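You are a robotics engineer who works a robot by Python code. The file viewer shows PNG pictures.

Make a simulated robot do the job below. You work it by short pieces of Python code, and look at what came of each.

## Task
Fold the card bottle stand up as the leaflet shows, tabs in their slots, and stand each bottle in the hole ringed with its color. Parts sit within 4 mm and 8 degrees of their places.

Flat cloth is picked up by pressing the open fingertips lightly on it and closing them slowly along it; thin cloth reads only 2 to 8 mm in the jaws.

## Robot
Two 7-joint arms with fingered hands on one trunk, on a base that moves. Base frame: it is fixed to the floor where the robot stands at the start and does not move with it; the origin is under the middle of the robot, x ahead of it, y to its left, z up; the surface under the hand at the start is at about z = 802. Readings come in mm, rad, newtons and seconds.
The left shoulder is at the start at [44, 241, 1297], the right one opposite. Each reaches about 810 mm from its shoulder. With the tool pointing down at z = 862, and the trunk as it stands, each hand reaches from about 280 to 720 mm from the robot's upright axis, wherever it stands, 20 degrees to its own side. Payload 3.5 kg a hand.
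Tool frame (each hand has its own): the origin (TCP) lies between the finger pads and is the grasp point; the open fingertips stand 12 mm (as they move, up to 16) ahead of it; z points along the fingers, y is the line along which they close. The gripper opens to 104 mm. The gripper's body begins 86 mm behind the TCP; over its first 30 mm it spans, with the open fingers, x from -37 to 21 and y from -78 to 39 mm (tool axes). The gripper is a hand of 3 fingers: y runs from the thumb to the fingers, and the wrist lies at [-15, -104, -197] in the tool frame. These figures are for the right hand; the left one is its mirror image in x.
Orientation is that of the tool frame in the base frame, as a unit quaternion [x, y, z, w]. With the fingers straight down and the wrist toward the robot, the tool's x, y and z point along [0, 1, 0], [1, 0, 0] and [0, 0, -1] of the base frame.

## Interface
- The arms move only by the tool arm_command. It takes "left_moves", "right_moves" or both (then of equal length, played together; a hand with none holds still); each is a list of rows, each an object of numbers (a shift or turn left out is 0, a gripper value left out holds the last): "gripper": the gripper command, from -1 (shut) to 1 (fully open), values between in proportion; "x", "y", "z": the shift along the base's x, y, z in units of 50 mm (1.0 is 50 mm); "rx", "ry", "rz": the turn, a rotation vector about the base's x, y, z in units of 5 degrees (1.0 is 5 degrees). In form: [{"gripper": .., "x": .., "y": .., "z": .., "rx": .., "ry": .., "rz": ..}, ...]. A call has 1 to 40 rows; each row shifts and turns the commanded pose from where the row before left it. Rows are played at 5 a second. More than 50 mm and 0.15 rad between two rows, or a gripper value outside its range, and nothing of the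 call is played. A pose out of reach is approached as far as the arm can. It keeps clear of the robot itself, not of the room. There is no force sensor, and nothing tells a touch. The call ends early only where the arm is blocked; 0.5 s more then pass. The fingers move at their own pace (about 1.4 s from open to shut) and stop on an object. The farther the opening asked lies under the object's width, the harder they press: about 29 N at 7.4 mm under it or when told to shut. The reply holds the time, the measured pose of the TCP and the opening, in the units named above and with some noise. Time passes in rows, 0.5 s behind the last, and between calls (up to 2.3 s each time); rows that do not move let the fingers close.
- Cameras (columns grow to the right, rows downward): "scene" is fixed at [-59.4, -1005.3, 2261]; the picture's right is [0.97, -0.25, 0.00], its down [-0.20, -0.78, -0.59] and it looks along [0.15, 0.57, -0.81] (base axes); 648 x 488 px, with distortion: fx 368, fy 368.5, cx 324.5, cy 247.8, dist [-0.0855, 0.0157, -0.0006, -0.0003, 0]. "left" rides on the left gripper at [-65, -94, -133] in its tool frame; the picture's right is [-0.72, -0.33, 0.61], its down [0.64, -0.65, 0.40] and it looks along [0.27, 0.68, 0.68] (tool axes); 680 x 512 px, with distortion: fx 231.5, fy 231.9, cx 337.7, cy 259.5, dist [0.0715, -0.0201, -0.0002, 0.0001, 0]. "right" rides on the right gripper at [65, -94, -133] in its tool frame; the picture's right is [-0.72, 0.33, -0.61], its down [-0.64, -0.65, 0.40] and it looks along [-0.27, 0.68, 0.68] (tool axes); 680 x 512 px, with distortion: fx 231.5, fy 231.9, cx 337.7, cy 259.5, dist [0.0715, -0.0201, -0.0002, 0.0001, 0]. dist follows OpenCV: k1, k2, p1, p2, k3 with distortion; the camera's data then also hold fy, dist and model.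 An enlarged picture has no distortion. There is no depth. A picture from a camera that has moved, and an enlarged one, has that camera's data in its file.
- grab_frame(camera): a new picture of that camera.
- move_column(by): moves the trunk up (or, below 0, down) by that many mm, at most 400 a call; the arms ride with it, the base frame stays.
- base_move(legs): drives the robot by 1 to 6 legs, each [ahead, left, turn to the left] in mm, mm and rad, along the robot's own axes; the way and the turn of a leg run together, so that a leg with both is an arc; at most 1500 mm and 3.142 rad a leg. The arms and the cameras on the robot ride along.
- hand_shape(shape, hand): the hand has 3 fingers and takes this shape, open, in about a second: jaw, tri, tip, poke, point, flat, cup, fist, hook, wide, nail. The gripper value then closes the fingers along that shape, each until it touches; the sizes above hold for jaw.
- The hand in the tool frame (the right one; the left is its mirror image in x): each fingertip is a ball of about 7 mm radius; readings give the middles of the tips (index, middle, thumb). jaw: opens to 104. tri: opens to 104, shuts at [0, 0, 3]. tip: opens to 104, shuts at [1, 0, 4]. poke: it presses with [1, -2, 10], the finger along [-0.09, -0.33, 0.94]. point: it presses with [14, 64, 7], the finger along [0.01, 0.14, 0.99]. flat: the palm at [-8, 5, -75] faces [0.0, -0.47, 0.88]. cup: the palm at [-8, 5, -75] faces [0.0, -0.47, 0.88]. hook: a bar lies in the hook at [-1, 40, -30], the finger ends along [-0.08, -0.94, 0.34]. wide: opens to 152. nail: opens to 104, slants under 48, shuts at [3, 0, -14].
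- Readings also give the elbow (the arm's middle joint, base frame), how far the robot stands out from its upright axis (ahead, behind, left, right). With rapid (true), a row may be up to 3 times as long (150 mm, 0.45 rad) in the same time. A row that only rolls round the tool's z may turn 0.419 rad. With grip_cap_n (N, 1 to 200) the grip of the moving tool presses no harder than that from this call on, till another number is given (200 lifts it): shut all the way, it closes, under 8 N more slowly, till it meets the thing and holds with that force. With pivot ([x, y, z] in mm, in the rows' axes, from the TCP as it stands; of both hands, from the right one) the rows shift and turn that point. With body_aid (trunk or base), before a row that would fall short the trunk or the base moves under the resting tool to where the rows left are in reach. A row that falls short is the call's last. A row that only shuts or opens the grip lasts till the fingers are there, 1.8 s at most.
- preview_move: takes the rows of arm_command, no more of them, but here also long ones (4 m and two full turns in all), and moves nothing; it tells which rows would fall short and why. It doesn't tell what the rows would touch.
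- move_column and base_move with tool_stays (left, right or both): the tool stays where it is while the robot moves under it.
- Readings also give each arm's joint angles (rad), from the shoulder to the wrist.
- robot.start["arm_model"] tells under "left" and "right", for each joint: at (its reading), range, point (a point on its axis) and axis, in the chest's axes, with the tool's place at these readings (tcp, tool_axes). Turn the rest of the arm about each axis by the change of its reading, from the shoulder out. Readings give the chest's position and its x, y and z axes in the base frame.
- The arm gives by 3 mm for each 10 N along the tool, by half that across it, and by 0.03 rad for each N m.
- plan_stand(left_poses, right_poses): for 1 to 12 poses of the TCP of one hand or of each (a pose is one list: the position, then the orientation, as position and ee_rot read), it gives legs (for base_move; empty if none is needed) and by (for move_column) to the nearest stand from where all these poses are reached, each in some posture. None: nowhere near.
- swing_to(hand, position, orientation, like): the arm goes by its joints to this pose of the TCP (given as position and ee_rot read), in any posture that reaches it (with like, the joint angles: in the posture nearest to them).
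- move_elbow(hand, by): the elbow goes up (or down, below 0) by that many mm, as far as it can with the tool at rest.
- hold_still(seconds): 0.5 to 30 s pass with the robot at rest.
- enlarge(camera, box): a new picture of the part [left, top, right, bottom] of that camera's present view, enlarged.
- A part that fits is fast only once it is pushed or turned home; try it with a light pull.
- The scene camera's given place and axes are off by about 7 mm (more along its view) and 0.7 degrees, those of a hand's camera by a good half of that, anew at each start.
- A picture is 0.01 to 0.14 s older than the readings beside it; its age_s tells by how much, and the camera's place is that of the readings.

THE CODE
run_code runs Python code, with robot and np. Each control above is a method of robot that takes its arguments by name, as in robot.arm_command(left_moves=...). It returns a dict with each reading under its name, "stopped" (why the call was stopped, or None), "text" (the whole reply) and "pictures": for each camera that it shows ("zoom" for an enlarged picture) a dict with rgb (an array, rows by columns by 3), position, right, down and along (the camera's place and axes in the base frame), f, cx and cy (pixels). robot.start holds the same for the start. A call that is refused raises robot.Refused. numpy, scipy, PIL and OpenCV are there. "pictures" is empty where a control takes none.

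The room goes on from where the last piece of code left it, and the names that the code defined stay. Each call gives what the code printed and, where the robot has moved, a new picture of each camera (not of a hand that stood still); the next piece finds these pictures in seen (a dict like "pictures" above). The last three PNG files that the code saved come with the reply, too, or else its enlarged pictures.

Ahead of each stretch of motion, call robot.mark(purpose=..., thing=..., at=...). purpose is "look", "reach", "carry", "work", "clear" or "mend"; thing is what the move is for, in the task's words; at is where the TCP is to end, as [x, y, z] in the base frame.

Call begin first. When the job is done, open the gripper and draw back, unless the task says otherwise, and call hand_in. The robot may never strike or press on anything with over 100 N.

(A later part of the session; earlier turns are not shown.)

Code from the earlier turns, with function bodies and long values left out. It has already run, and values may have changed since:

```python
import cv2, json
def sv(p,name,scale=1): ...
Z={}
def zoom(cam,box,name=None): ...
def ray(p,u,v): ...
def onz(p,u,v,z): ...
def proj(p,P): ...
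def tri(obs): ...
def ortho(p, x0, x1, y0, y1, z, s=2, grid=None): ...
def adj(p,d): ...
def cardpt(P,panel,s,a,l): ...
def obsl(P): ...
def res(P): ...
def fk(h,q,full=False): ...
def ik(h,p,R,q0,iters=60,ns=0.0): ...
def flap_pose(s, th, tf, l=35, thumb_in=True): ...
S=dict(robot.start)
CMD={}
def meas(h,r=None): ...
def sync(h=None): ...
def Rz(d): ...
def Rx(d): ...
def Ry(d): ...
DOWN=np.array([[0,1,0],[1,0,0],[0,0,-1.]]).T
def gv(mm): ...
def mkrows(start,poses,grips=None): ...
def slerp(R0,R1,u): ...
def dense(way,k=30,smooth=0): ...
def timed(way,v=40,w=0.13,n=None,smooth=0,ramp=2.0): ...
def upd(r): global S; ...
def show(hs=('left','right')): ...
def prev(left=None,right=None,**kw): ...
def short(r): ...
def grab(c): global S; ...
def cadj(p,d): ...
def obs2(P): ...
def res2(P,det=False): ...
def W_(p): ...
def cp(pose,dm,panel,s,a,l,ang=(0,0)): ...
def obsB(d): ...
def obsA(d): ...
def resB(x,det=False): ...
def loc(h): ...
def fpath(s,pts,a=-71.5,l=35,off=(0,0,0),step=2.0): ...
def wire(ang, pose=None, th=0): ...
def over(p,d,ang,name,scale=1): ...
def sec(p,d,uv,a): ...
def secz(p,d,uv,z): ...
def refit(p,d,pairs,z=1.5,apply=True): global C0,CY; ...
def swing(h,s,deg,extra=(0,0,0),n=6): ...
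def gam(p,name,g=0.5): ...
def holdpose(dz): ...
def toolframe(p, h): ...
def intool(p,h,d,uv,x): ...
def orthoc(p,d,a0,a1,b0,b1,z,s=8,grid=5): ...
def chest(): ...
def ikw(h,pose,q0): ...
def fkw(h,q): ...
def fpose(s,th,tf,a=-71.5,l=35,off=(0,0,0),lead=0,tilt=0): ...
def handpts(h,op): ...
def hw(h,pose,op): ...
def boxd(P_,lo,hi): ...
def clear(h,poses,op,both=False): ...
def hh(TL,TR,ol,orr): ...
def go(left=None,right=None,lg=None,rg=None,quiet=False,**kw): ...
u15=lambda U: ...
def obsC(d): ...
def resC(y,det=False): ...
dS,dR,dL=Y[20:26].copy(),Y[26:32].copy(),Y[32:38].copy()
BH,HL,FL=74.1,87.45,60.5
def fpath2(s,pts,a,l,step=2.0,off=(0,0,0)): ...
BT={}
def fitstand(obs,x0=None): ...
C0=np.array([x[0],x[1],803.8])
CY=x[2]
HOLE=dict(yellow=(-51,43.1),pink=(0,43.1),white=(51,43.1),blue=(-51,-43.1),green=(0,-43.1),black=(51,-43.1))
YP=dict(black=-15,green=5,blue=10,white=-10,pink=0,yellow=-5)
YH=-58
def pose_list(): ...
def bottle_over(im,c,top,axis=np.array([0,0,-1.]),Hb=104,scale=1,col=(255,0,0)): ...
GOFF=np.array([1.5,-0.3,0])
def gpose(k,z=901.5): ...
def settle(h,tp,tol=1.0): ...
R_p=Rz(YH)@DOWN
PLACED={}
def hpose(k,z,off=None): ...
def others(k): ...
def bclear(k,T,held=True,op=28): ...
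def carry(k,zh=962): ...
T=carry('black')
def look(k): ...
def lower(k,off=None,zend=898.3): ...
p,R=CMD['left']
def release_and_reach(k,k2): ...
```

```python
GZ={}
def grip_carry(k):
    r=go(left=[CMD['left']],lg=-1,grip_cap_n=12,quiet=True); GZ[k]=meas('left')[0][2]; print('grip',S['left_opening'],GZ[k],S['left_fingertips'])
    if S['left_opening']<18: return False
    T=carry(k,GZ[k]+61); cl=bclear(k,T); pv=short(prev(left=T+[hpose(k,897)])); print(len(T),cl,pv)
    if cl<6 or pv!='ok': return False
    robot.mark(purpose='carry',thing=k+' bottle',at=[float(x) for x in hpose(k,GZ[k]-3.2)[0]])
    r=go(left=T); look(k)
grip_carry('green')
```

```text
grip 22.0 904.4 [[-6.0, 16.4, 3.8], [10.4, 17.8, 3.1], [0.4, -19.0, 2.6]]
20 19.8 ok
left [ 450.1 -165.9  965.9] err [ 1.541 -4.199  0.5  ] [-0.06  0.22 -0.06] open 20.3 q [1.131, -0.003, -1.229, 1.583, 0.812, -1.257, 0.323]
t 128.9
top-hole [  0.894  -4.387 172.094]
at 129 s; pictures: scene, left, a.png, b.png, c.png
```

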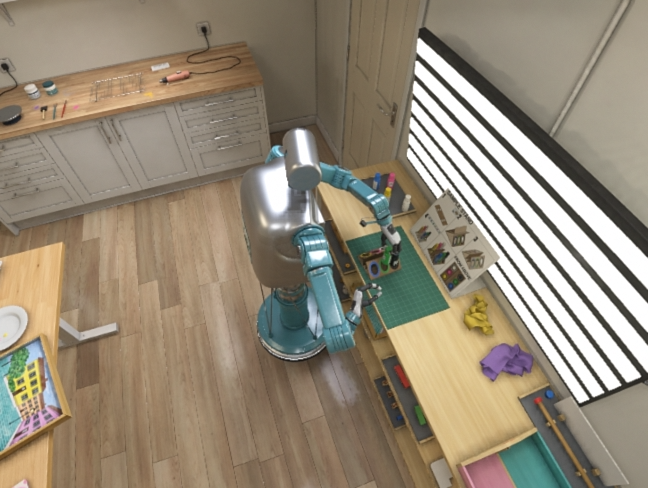

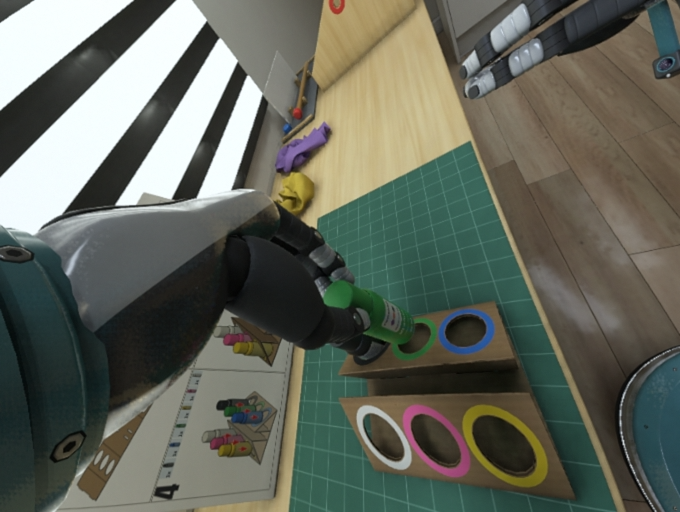

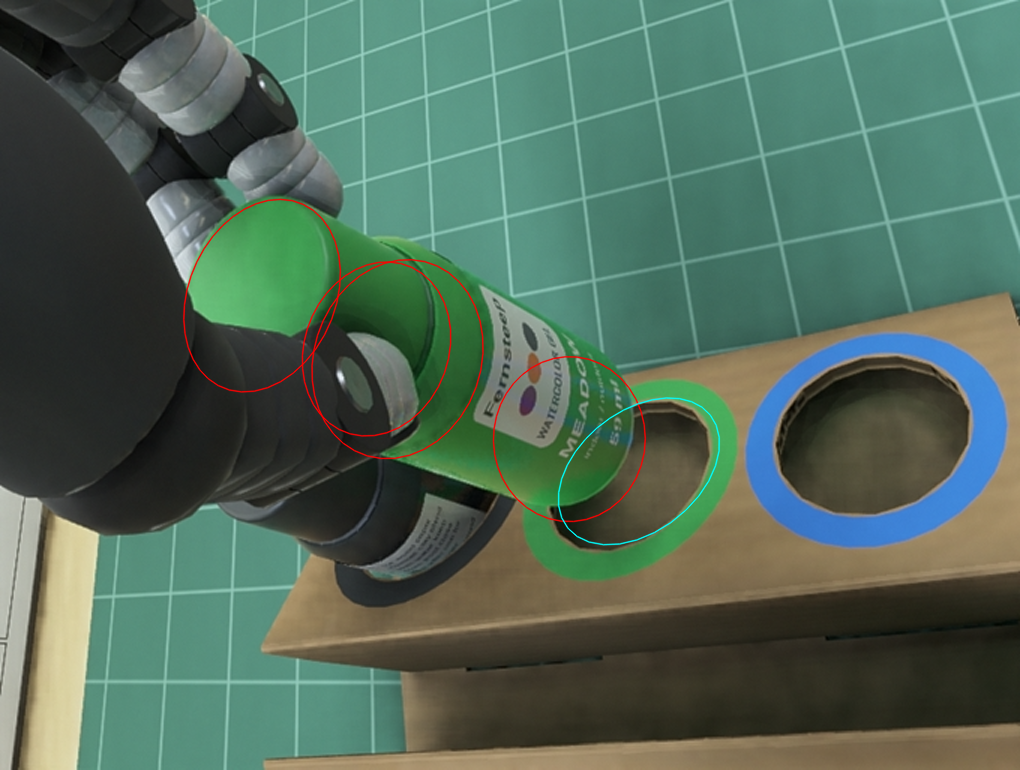

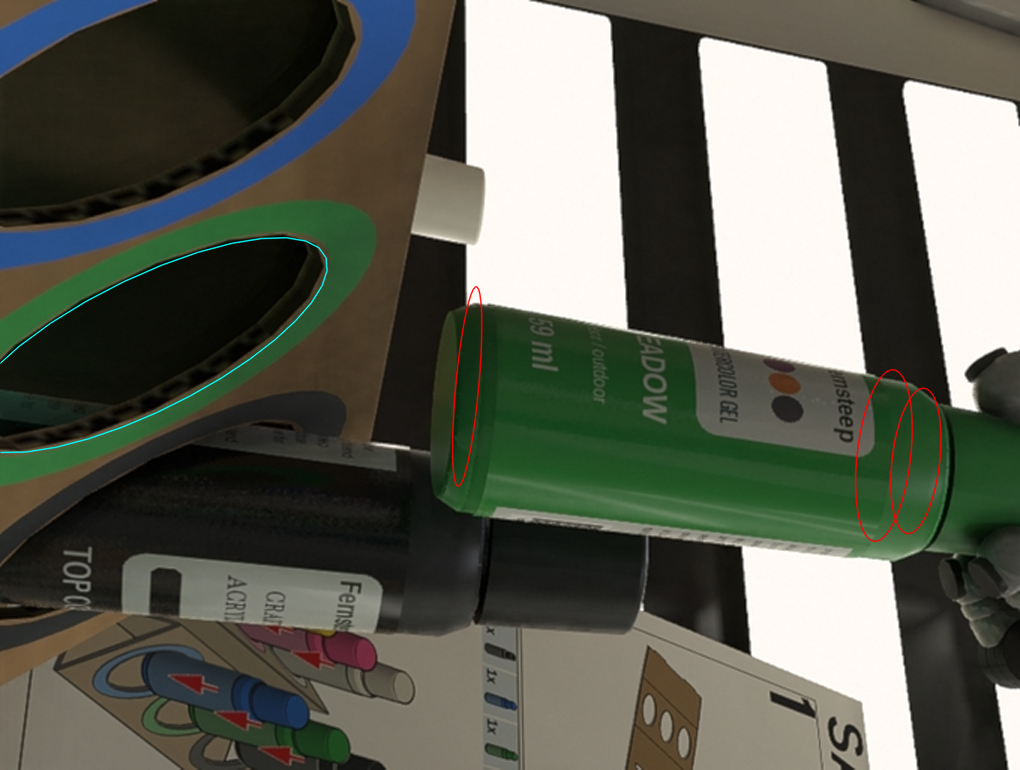

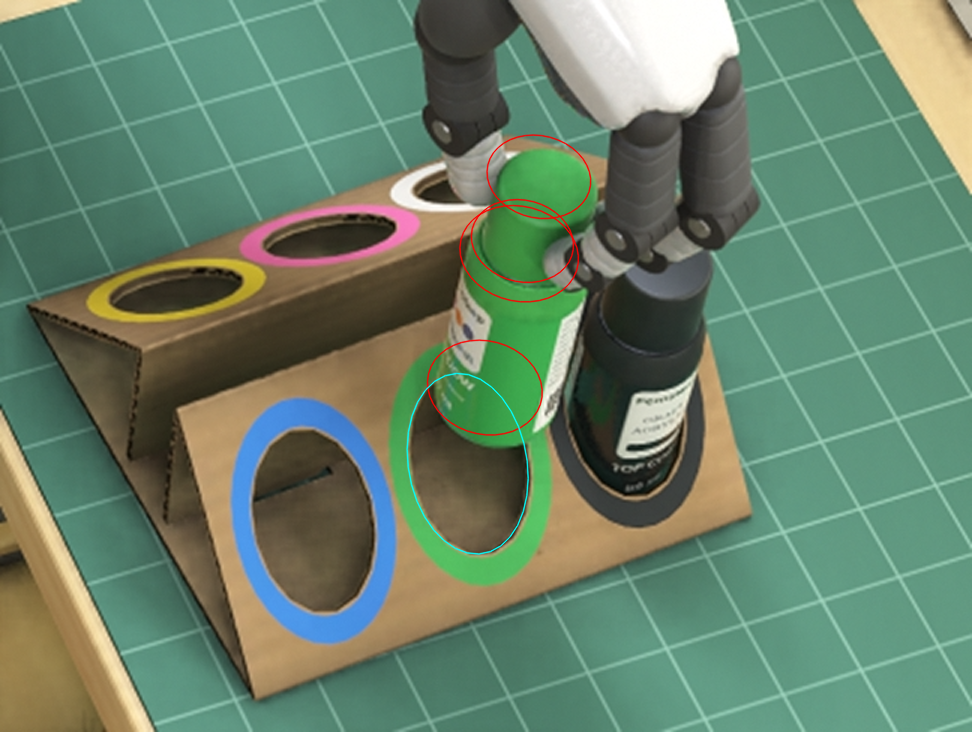

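```python
def lower(k,off=None):
    zend=GZ[k]-4.2; z1=GZ[k]+52
    tp=hpose(k,z1,off); e=meas('left')[0]-tp[0]; p,R=CMD['left']
    p1=np.array([p[0]-e[0]*.85,p[1]-e[1]*.85,z1])
    go(left=[((p+p1)/2,R),(p1,R)],quiet=True); settle('left',tp,1.1)
    p,R=CMD['left']
    r=go(left=timed([(p,R),(np.array([p[0],p[1],zend]),R)],v=10)); e=meas('left')[0]-hpose(k,GZ[k]-3.1,off)[0]; print('at end',e,S['left_fingertips']); return e
lower('green'); look('green')
```

```text
off [ 0.441 -0.399  2.6  ]
left [ 447.5 -161.3  899.6] err [ 0.251 -3.168 -0.6  ] [-0.28  0.16 -0.2 ] open 19.5 q [1.021, 0.024, -1.29, 1.524, 0.73, -1.124, 0.283]
t 131.7
at end [-1.059  0.401 -1.7  ] [[-6.5, 15.3, 4.9], [11.4, 17.2, 3.2], [0.3, -17.5, 2.9]]
top-hole [ -0.944   0.604 105.792]
at 132 s; pictures: scene, left, a.png, b.png, c.png
```

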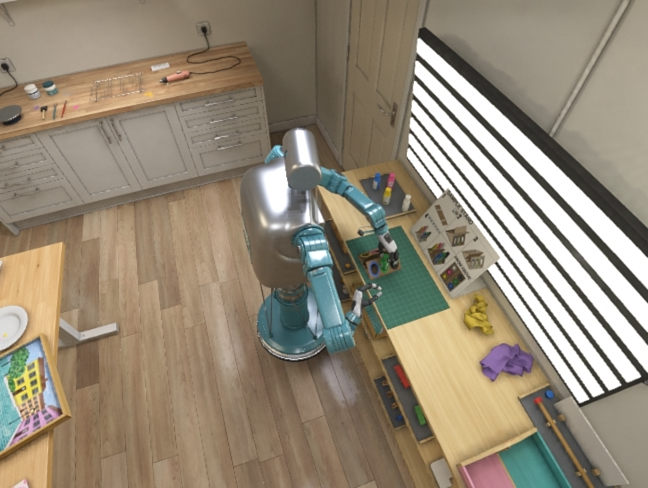

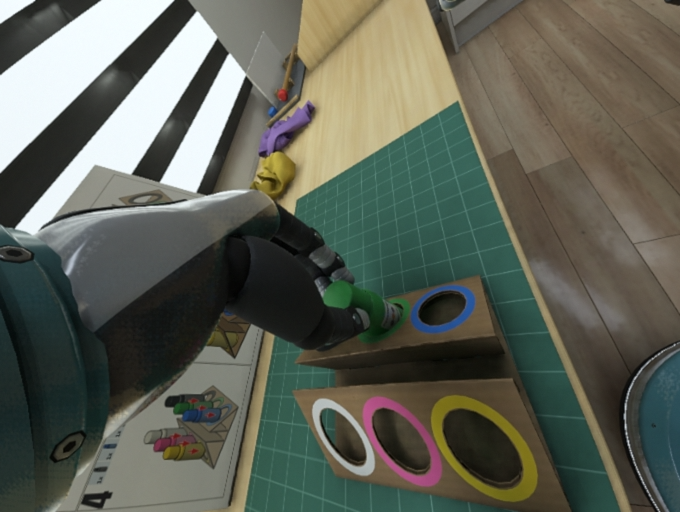

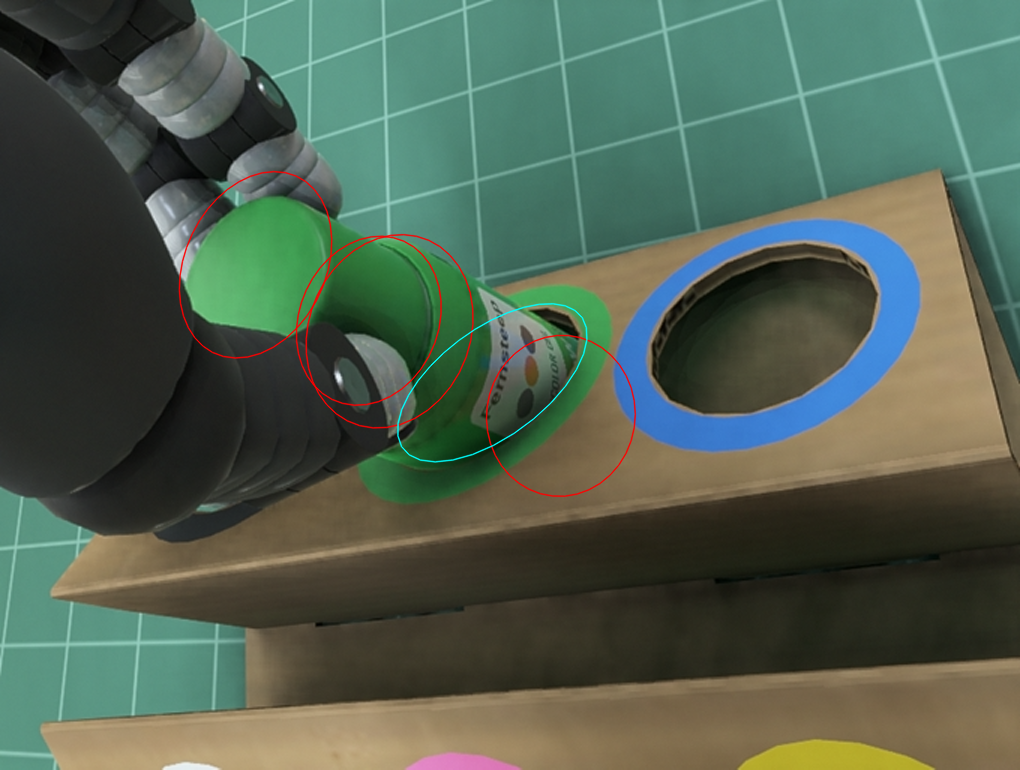

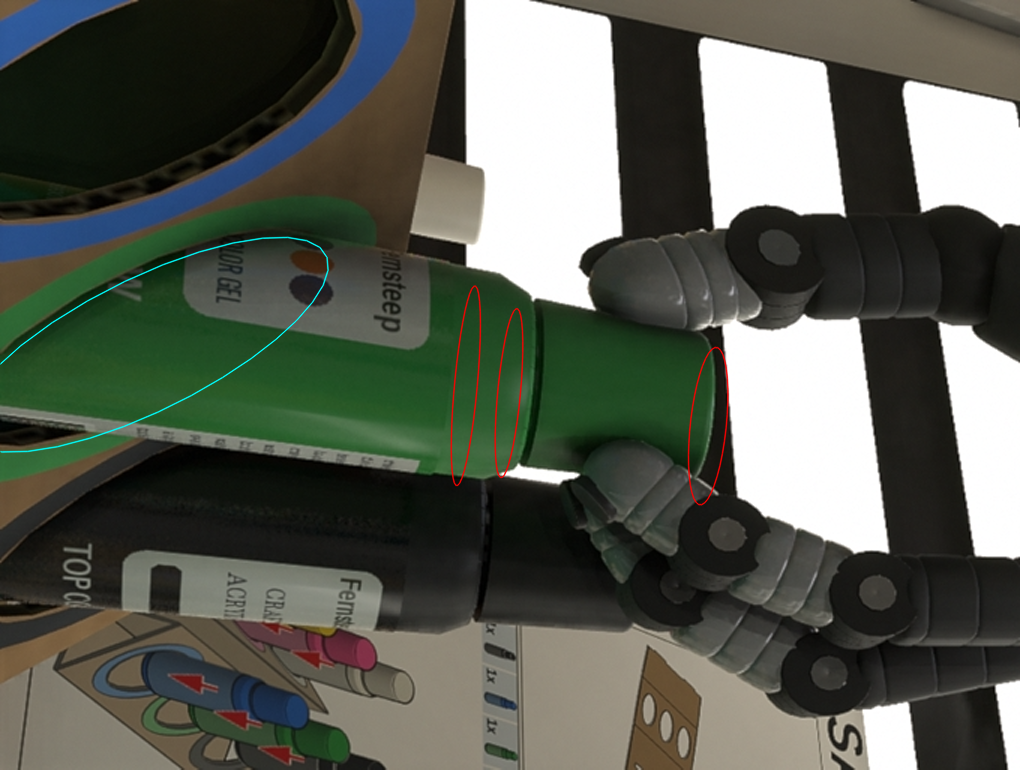

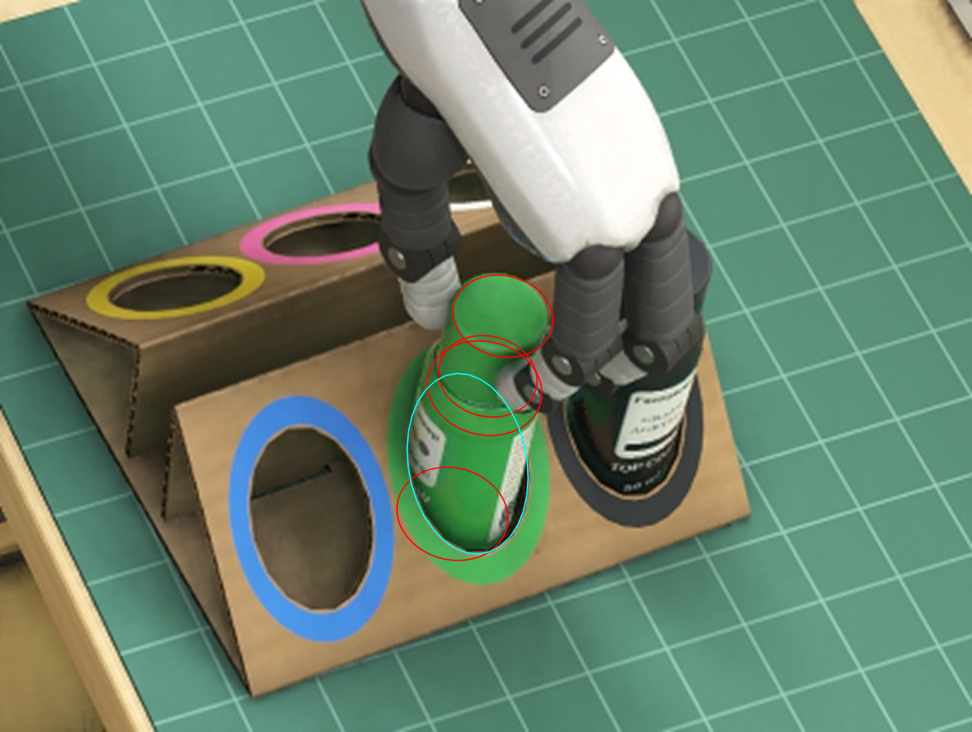

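```python
release_and_reach('green','blue')
REF={'scene':(Z['st2s'],[345,230,415,290]),}
Z['st3s']=zoom('scene',[345,230,415,290])
def track(z):
    g0=cv2.cvtColor(Z['st2s']['rgb'],cv2.COLOR_RGB2GRAY).astype(np.float32); g1=cv2.cvtColor(z['rgb'],cv2.COLOR_RGB2GRAY).astype(np.float32)
    out=[]
    for uv,m in[((246,400),(-82,-75.6,0.6)),((492,312),(82,-75.6,0.6)),((140,211),(-82,75.6,0.6)),((200,250),(-82,0,63.2)),((436,143),(82,12,63.2))]:
        u,v=uv; t=g0[v-13:v+14,u-13:u+14]; s=g1[v-25:v+26,u-25:u+26]; M=cv2.matchTemplate(cv2.resize(s,None,fx=4,fy=4),cv2.resize(t,None,fx=4,fy=4),cv2.TM_CCOEFF_NORMED)
        _,sc,_,loc_=cv2.minMaxLoc(M); d=np.array(loc_)/4-12; c=cadj(z,dS); zz=803.8+m[2]
        out.append((sc,np.array(m[:2]),(onz(c,u+d[0],v+d[1],zz)-onz(c,u,v,zz))[:2]))
    out=[o for o in out if o[0]>0.85]; Rm=Rz(CY0)[:2,:2]
    Am=[];bm=[]
    for sc,m,d in out:
        w=Rm@m; Am+=[[1,0,-w[1]],[0,1,w[0]]]; bm+=list(d)
    x=np.linalg.lstsq(np.array(Am),np.array(bm),rcond=None)[0]; print(len(out),'stand shift',x[:2],np.degrees(x[2]),'res',np.abs(np.array(Am)@x-bm).max().round(2)); return x
C00=np.array([443.2,-118.2,803.8]); CY0=9.0
def retrack():
    global C0,CY
    x=track(zoom('scene',[345,230,415,290])); C0=C00+[x[0],x[1],0]; CY=CY0+np.degrees(x[2])
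retrack()
```

```text
18 5.9 ok
left [586.3 352.9 902.1] err [0.228 0.016 0.6  ] [-0.03  0.32 -0.18] open 48.2 q [0.904, 0.84, -0.852, 1.442, 0.733, -1.049, 0.602]
t 137.2
off [0.228 0.016 0.6  ]
5 stand shift [-0.021  0.897] -0.4178320183229356 res 0.25
at 137 s; pictures: scene, left, a.png, b.png, c.png
```

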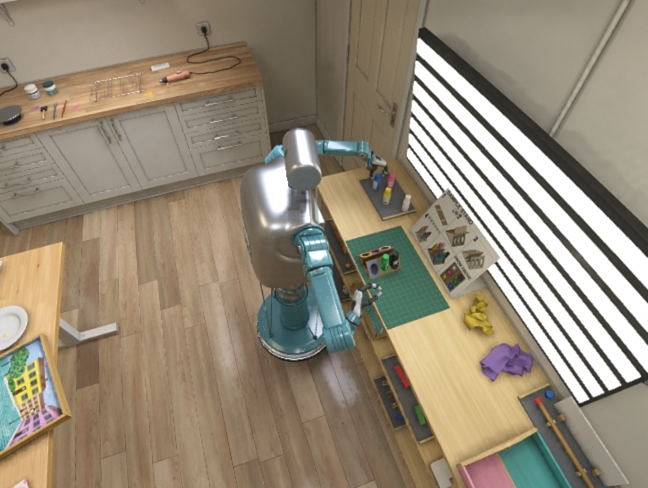

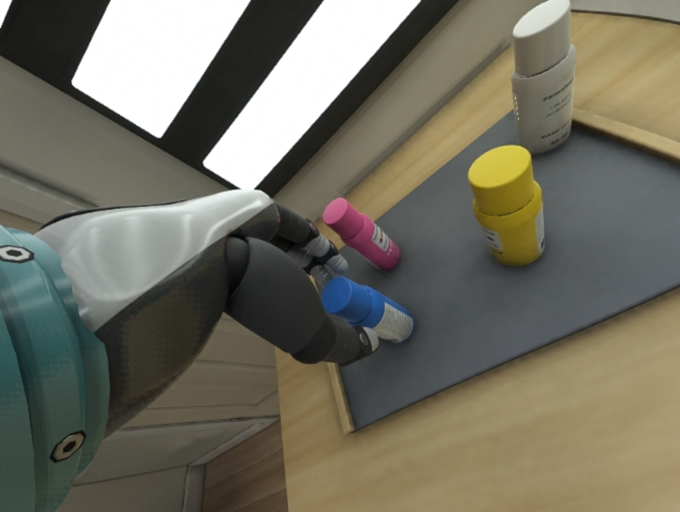

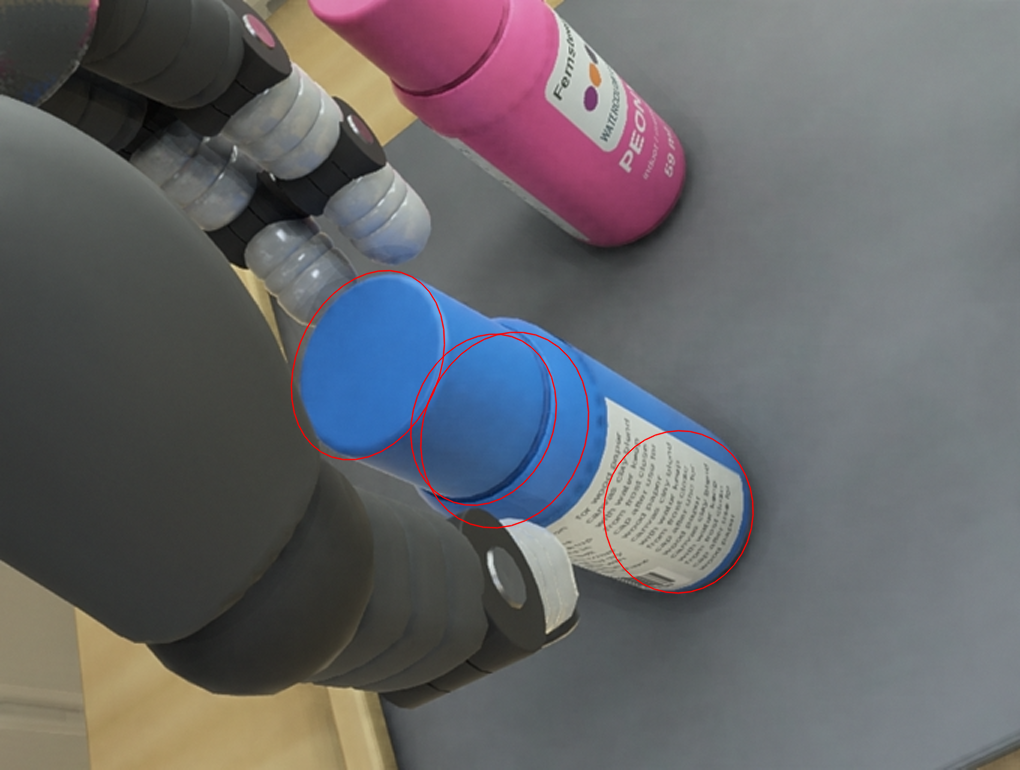

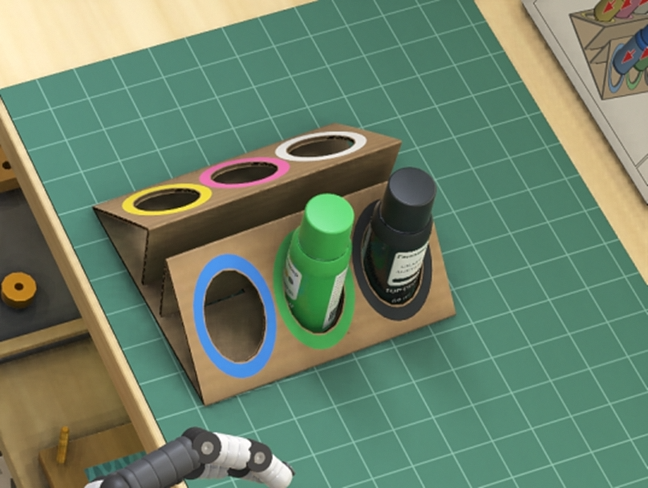

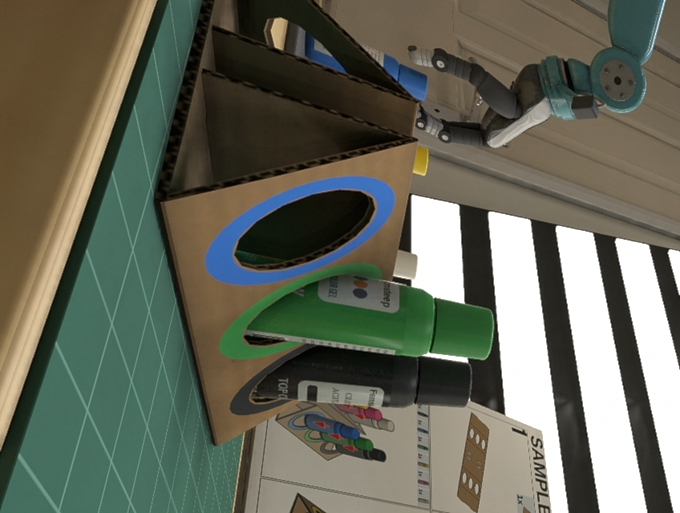

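```python
YH=-66; R_p=Rz(YH)@DOWN; GOFF=np.array([1.5,-0.8,0])
grip_carry('blue')
```

```text
grip 19.1 902.3 [[-6.2, 14.5, 4.9], [11.6, 14.2, 4.3], [-0.7, -22.0, 2.9]]
19 19.7 ok
left [ 399.  -170.2  959.9] err [ 0.863 -1.328 -3.4  ] [-0.05  0.22 -0.21] open 18.2 q [1.107, 0.028, -1.283, 1.724, 0.841, -1.264, 0.304]
t 142.9
top-hole [  0.7    -1.444 166.095]
at 143 s; pictures: scene, left, a.png, b.png, c.png
```

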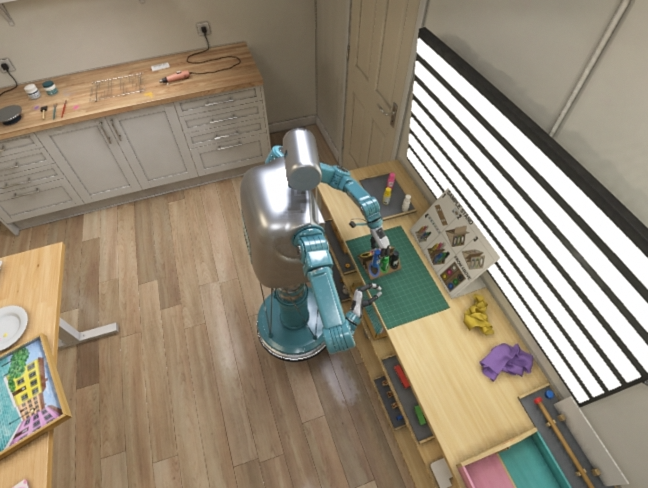

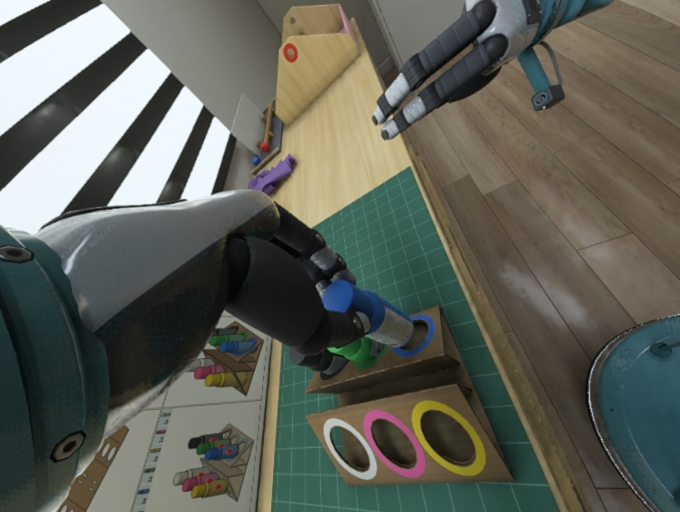

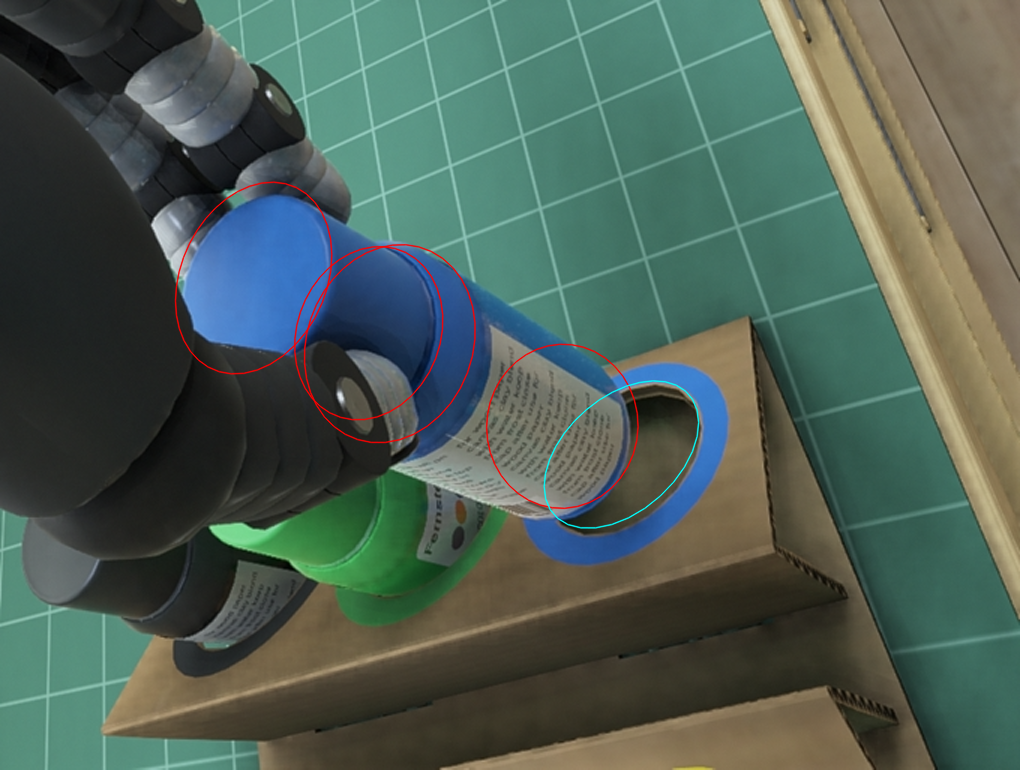

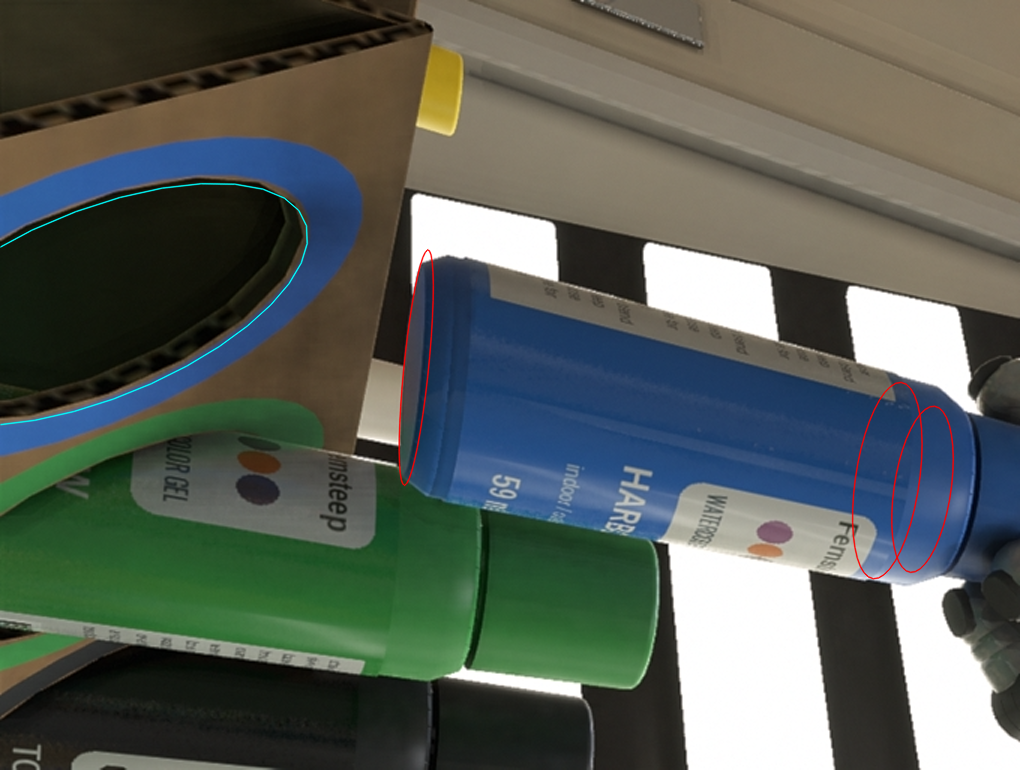

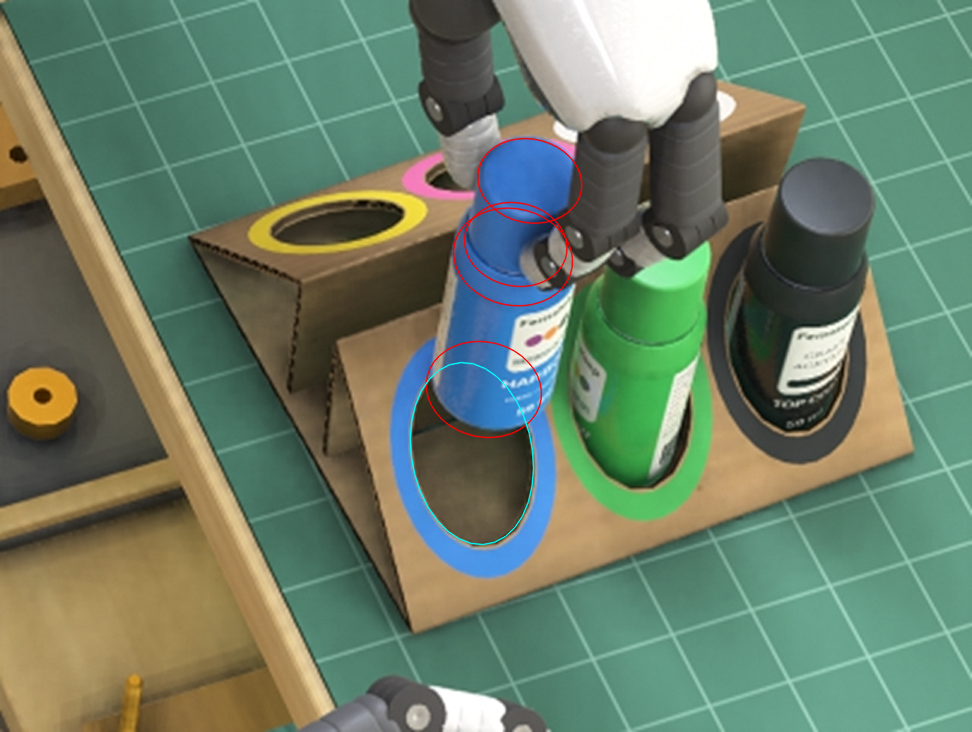

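```python
lower('blue',np.array([2.4,-2.0,0])); look('blue')
```

```text
off [-0.303  1.335 -1.3  ]
left [ 397.3 -171.8  898.6] err [ 1.879 -3.378  0.5  ] [-0.16  0.2  -0.21] open 17.9 q [1.002, 0.038, -1.353, 1.646, 0.75, -1.136, 0.262]
t 146.0
at end [-0.503 -1.465 -0.6  ] [[-6.5, 14.5, 5.5], [11.6, 14.2, 4.3], [-1.2, -21.4, 2.8]]
top-hole [ -1.221  -2.752 104.793]
at 146 s; pictures: scene, left, a.png, b.png, c.png
```

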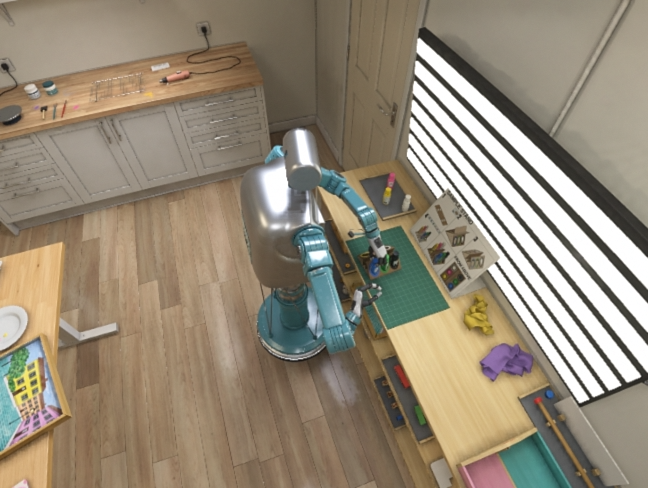

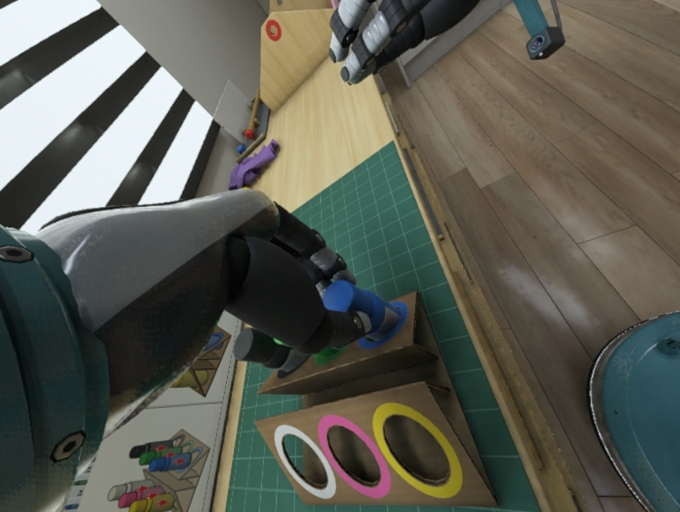

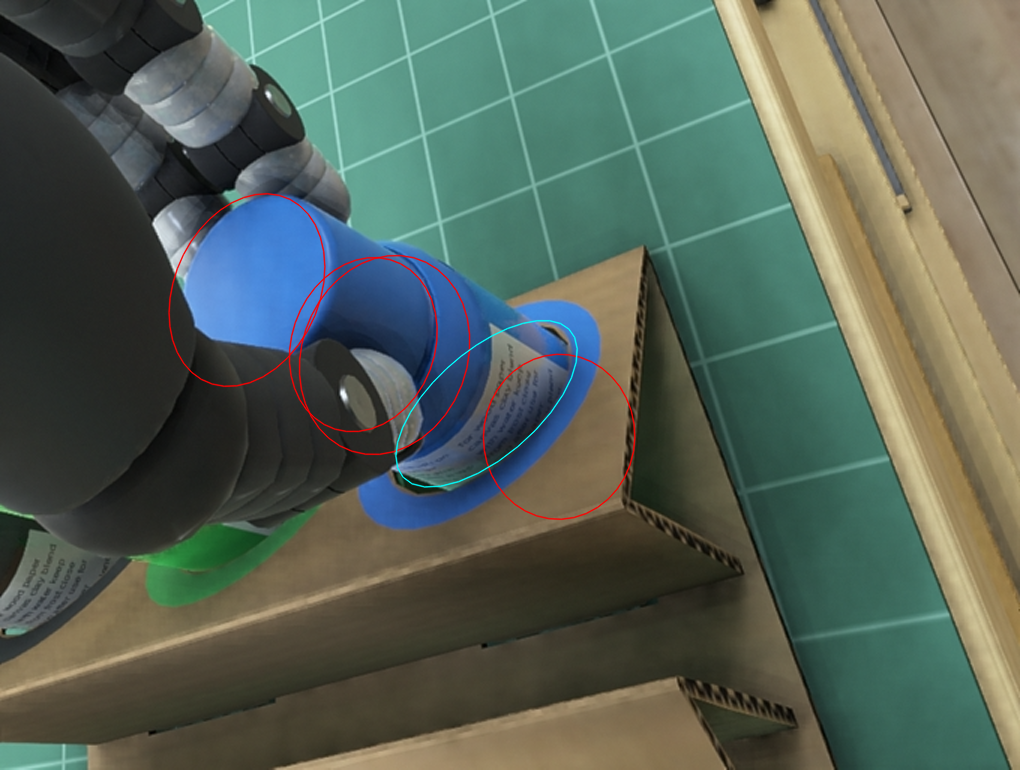

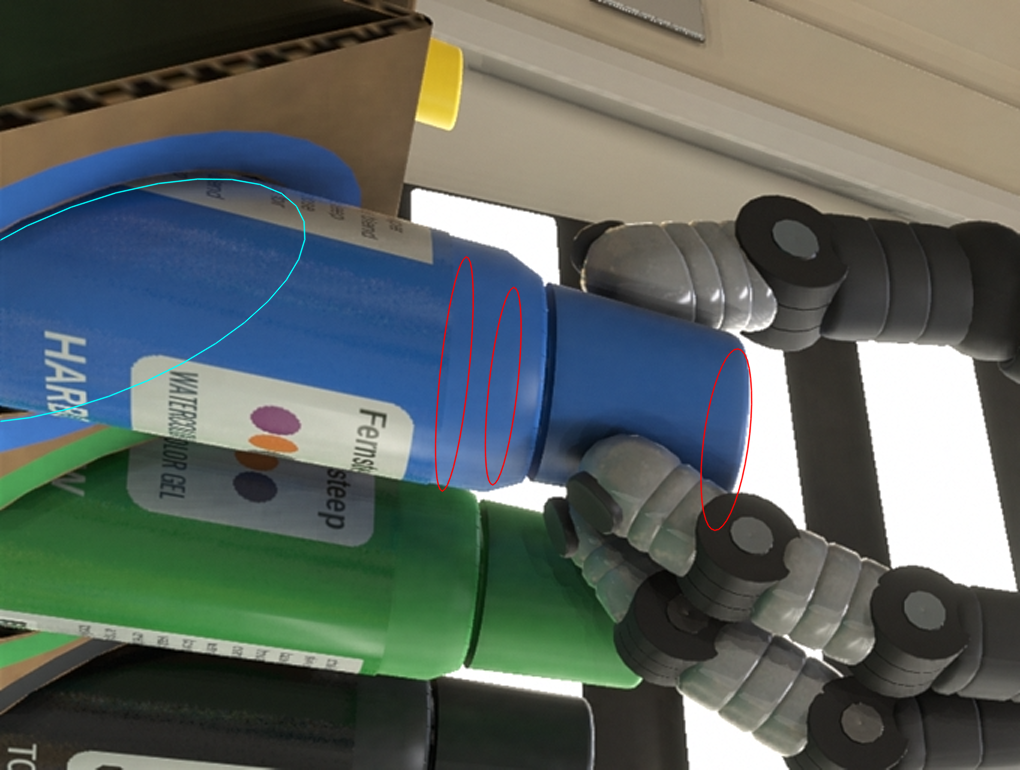

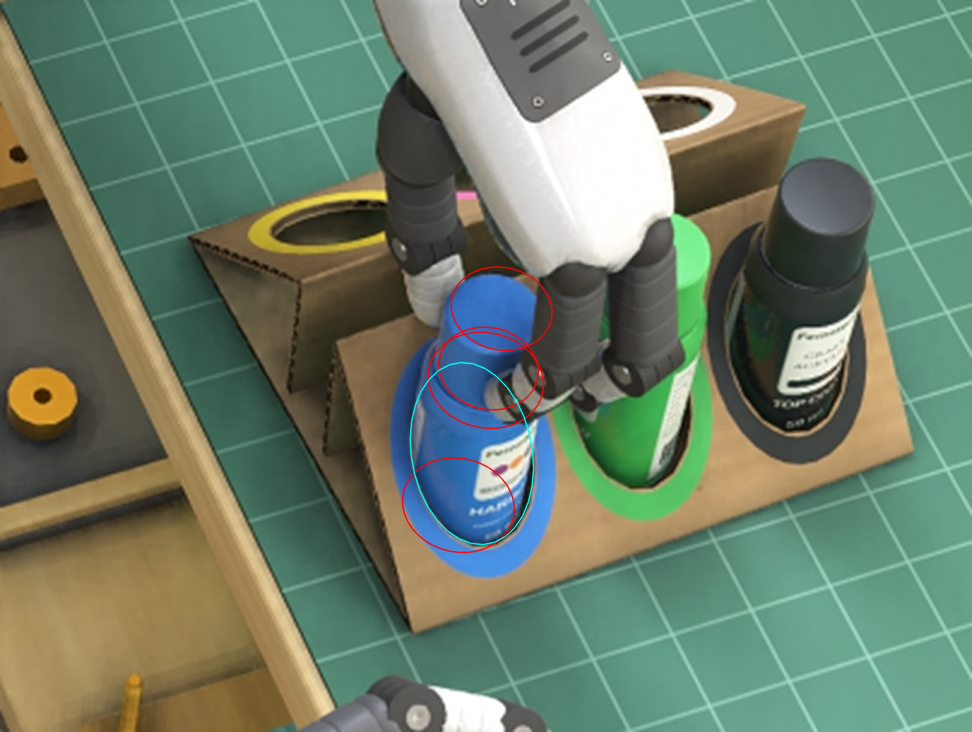

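```python
YP['white']=-25; YP['pink']=-10; YP['yellow']=-25
ok=release_and_reach('blue','white'); retrack()
```

```text
16 8.6 ok
left [684.6 159.8 902.4] err [ 1.963 -2.737  0.9  ] [ 0.16 -0.04 -0.22] open 48.9 q [1.201, 0.274, -0.953, 0.77, 1.037, -0.911, -0.192]
t 151.1
off [1.163 0.163 0.5  ]
5 stand shift [-0.027  0.858] -0.44190351677283257 res 0.24
at 152 s; pictures: scene, left, a.png, b.png, c.png
```

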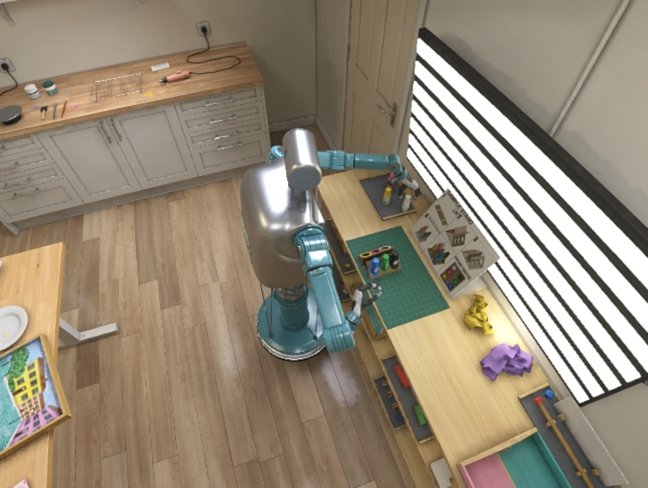

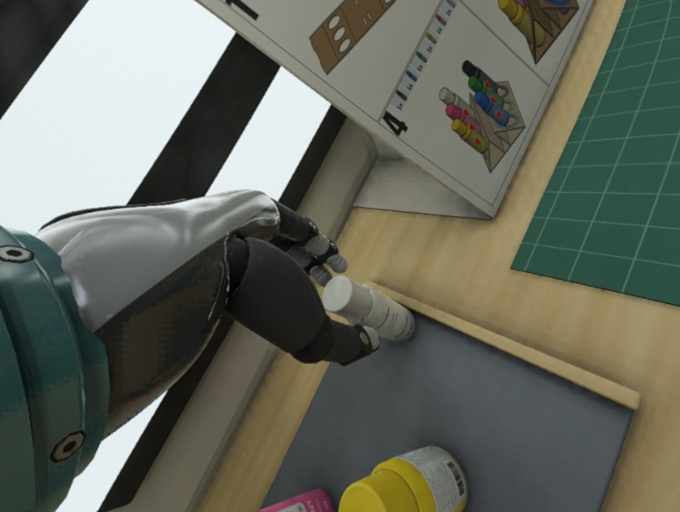

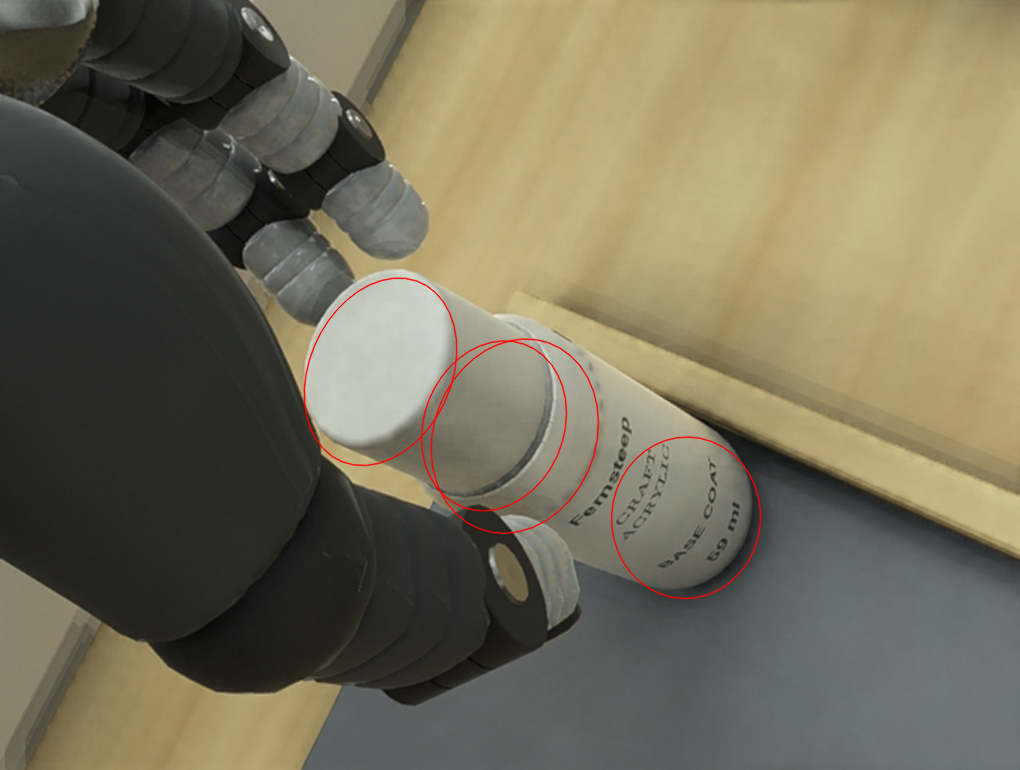

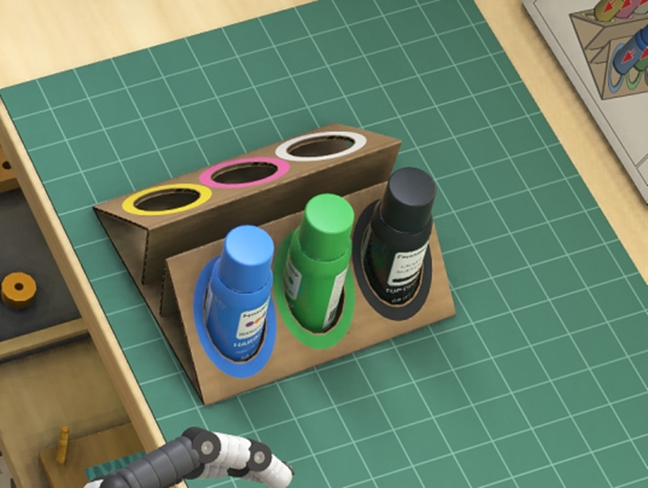

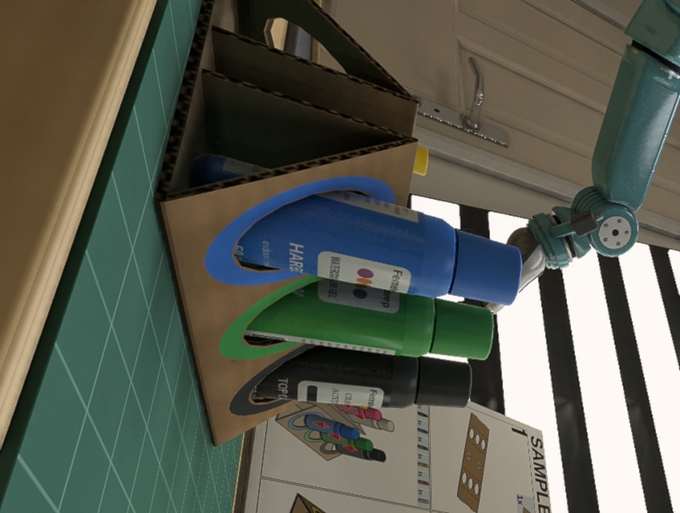

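```python
def grip_carry(k):
    r=go(left=[CMD['left']],lg=-1,grip_cap_n=12,quiet=True); GZ[k]=meas('left')[0][2]; print('grip',S['left_opening'],GZ[k],S['left_fingertips'])
    if S['left_opening']<14: return False
    T=carry(k,GZ[k]+61); cl=bclear(k,T); pv=short(prev(left=T+[hpose(k,897)])); print(len(T),cl,pv)
    if cl<6 or pv!='ok': return False
    robot.mark(purpose='carry',thing=k+' bottle',at=[float(x) for x in hpose(k,GZ[k]-3.2)[0]])
    r=go(left=T); look(k)
grip_carry('white')
```

```text
grip 20.5 901.9 [[-6.0, 18.0, 4.6], [10.3, 16.0, 4.1], [-0.2, -19.1, 2.7]]
14 52.7 ok
left [485.3 -71.3 964.9] err [-0.846 -2.826  2.   ] [-0.21  0.42  0.13] open 19.1 q [1.157, 0.253, -1.166, 1.616, 1.093, -1.18, -0.023]
t 156.8
top-hole [ -1.181  -2.641 171.087]
at 157 s; pictures: scene, left, a.png, b.png, c.png
```

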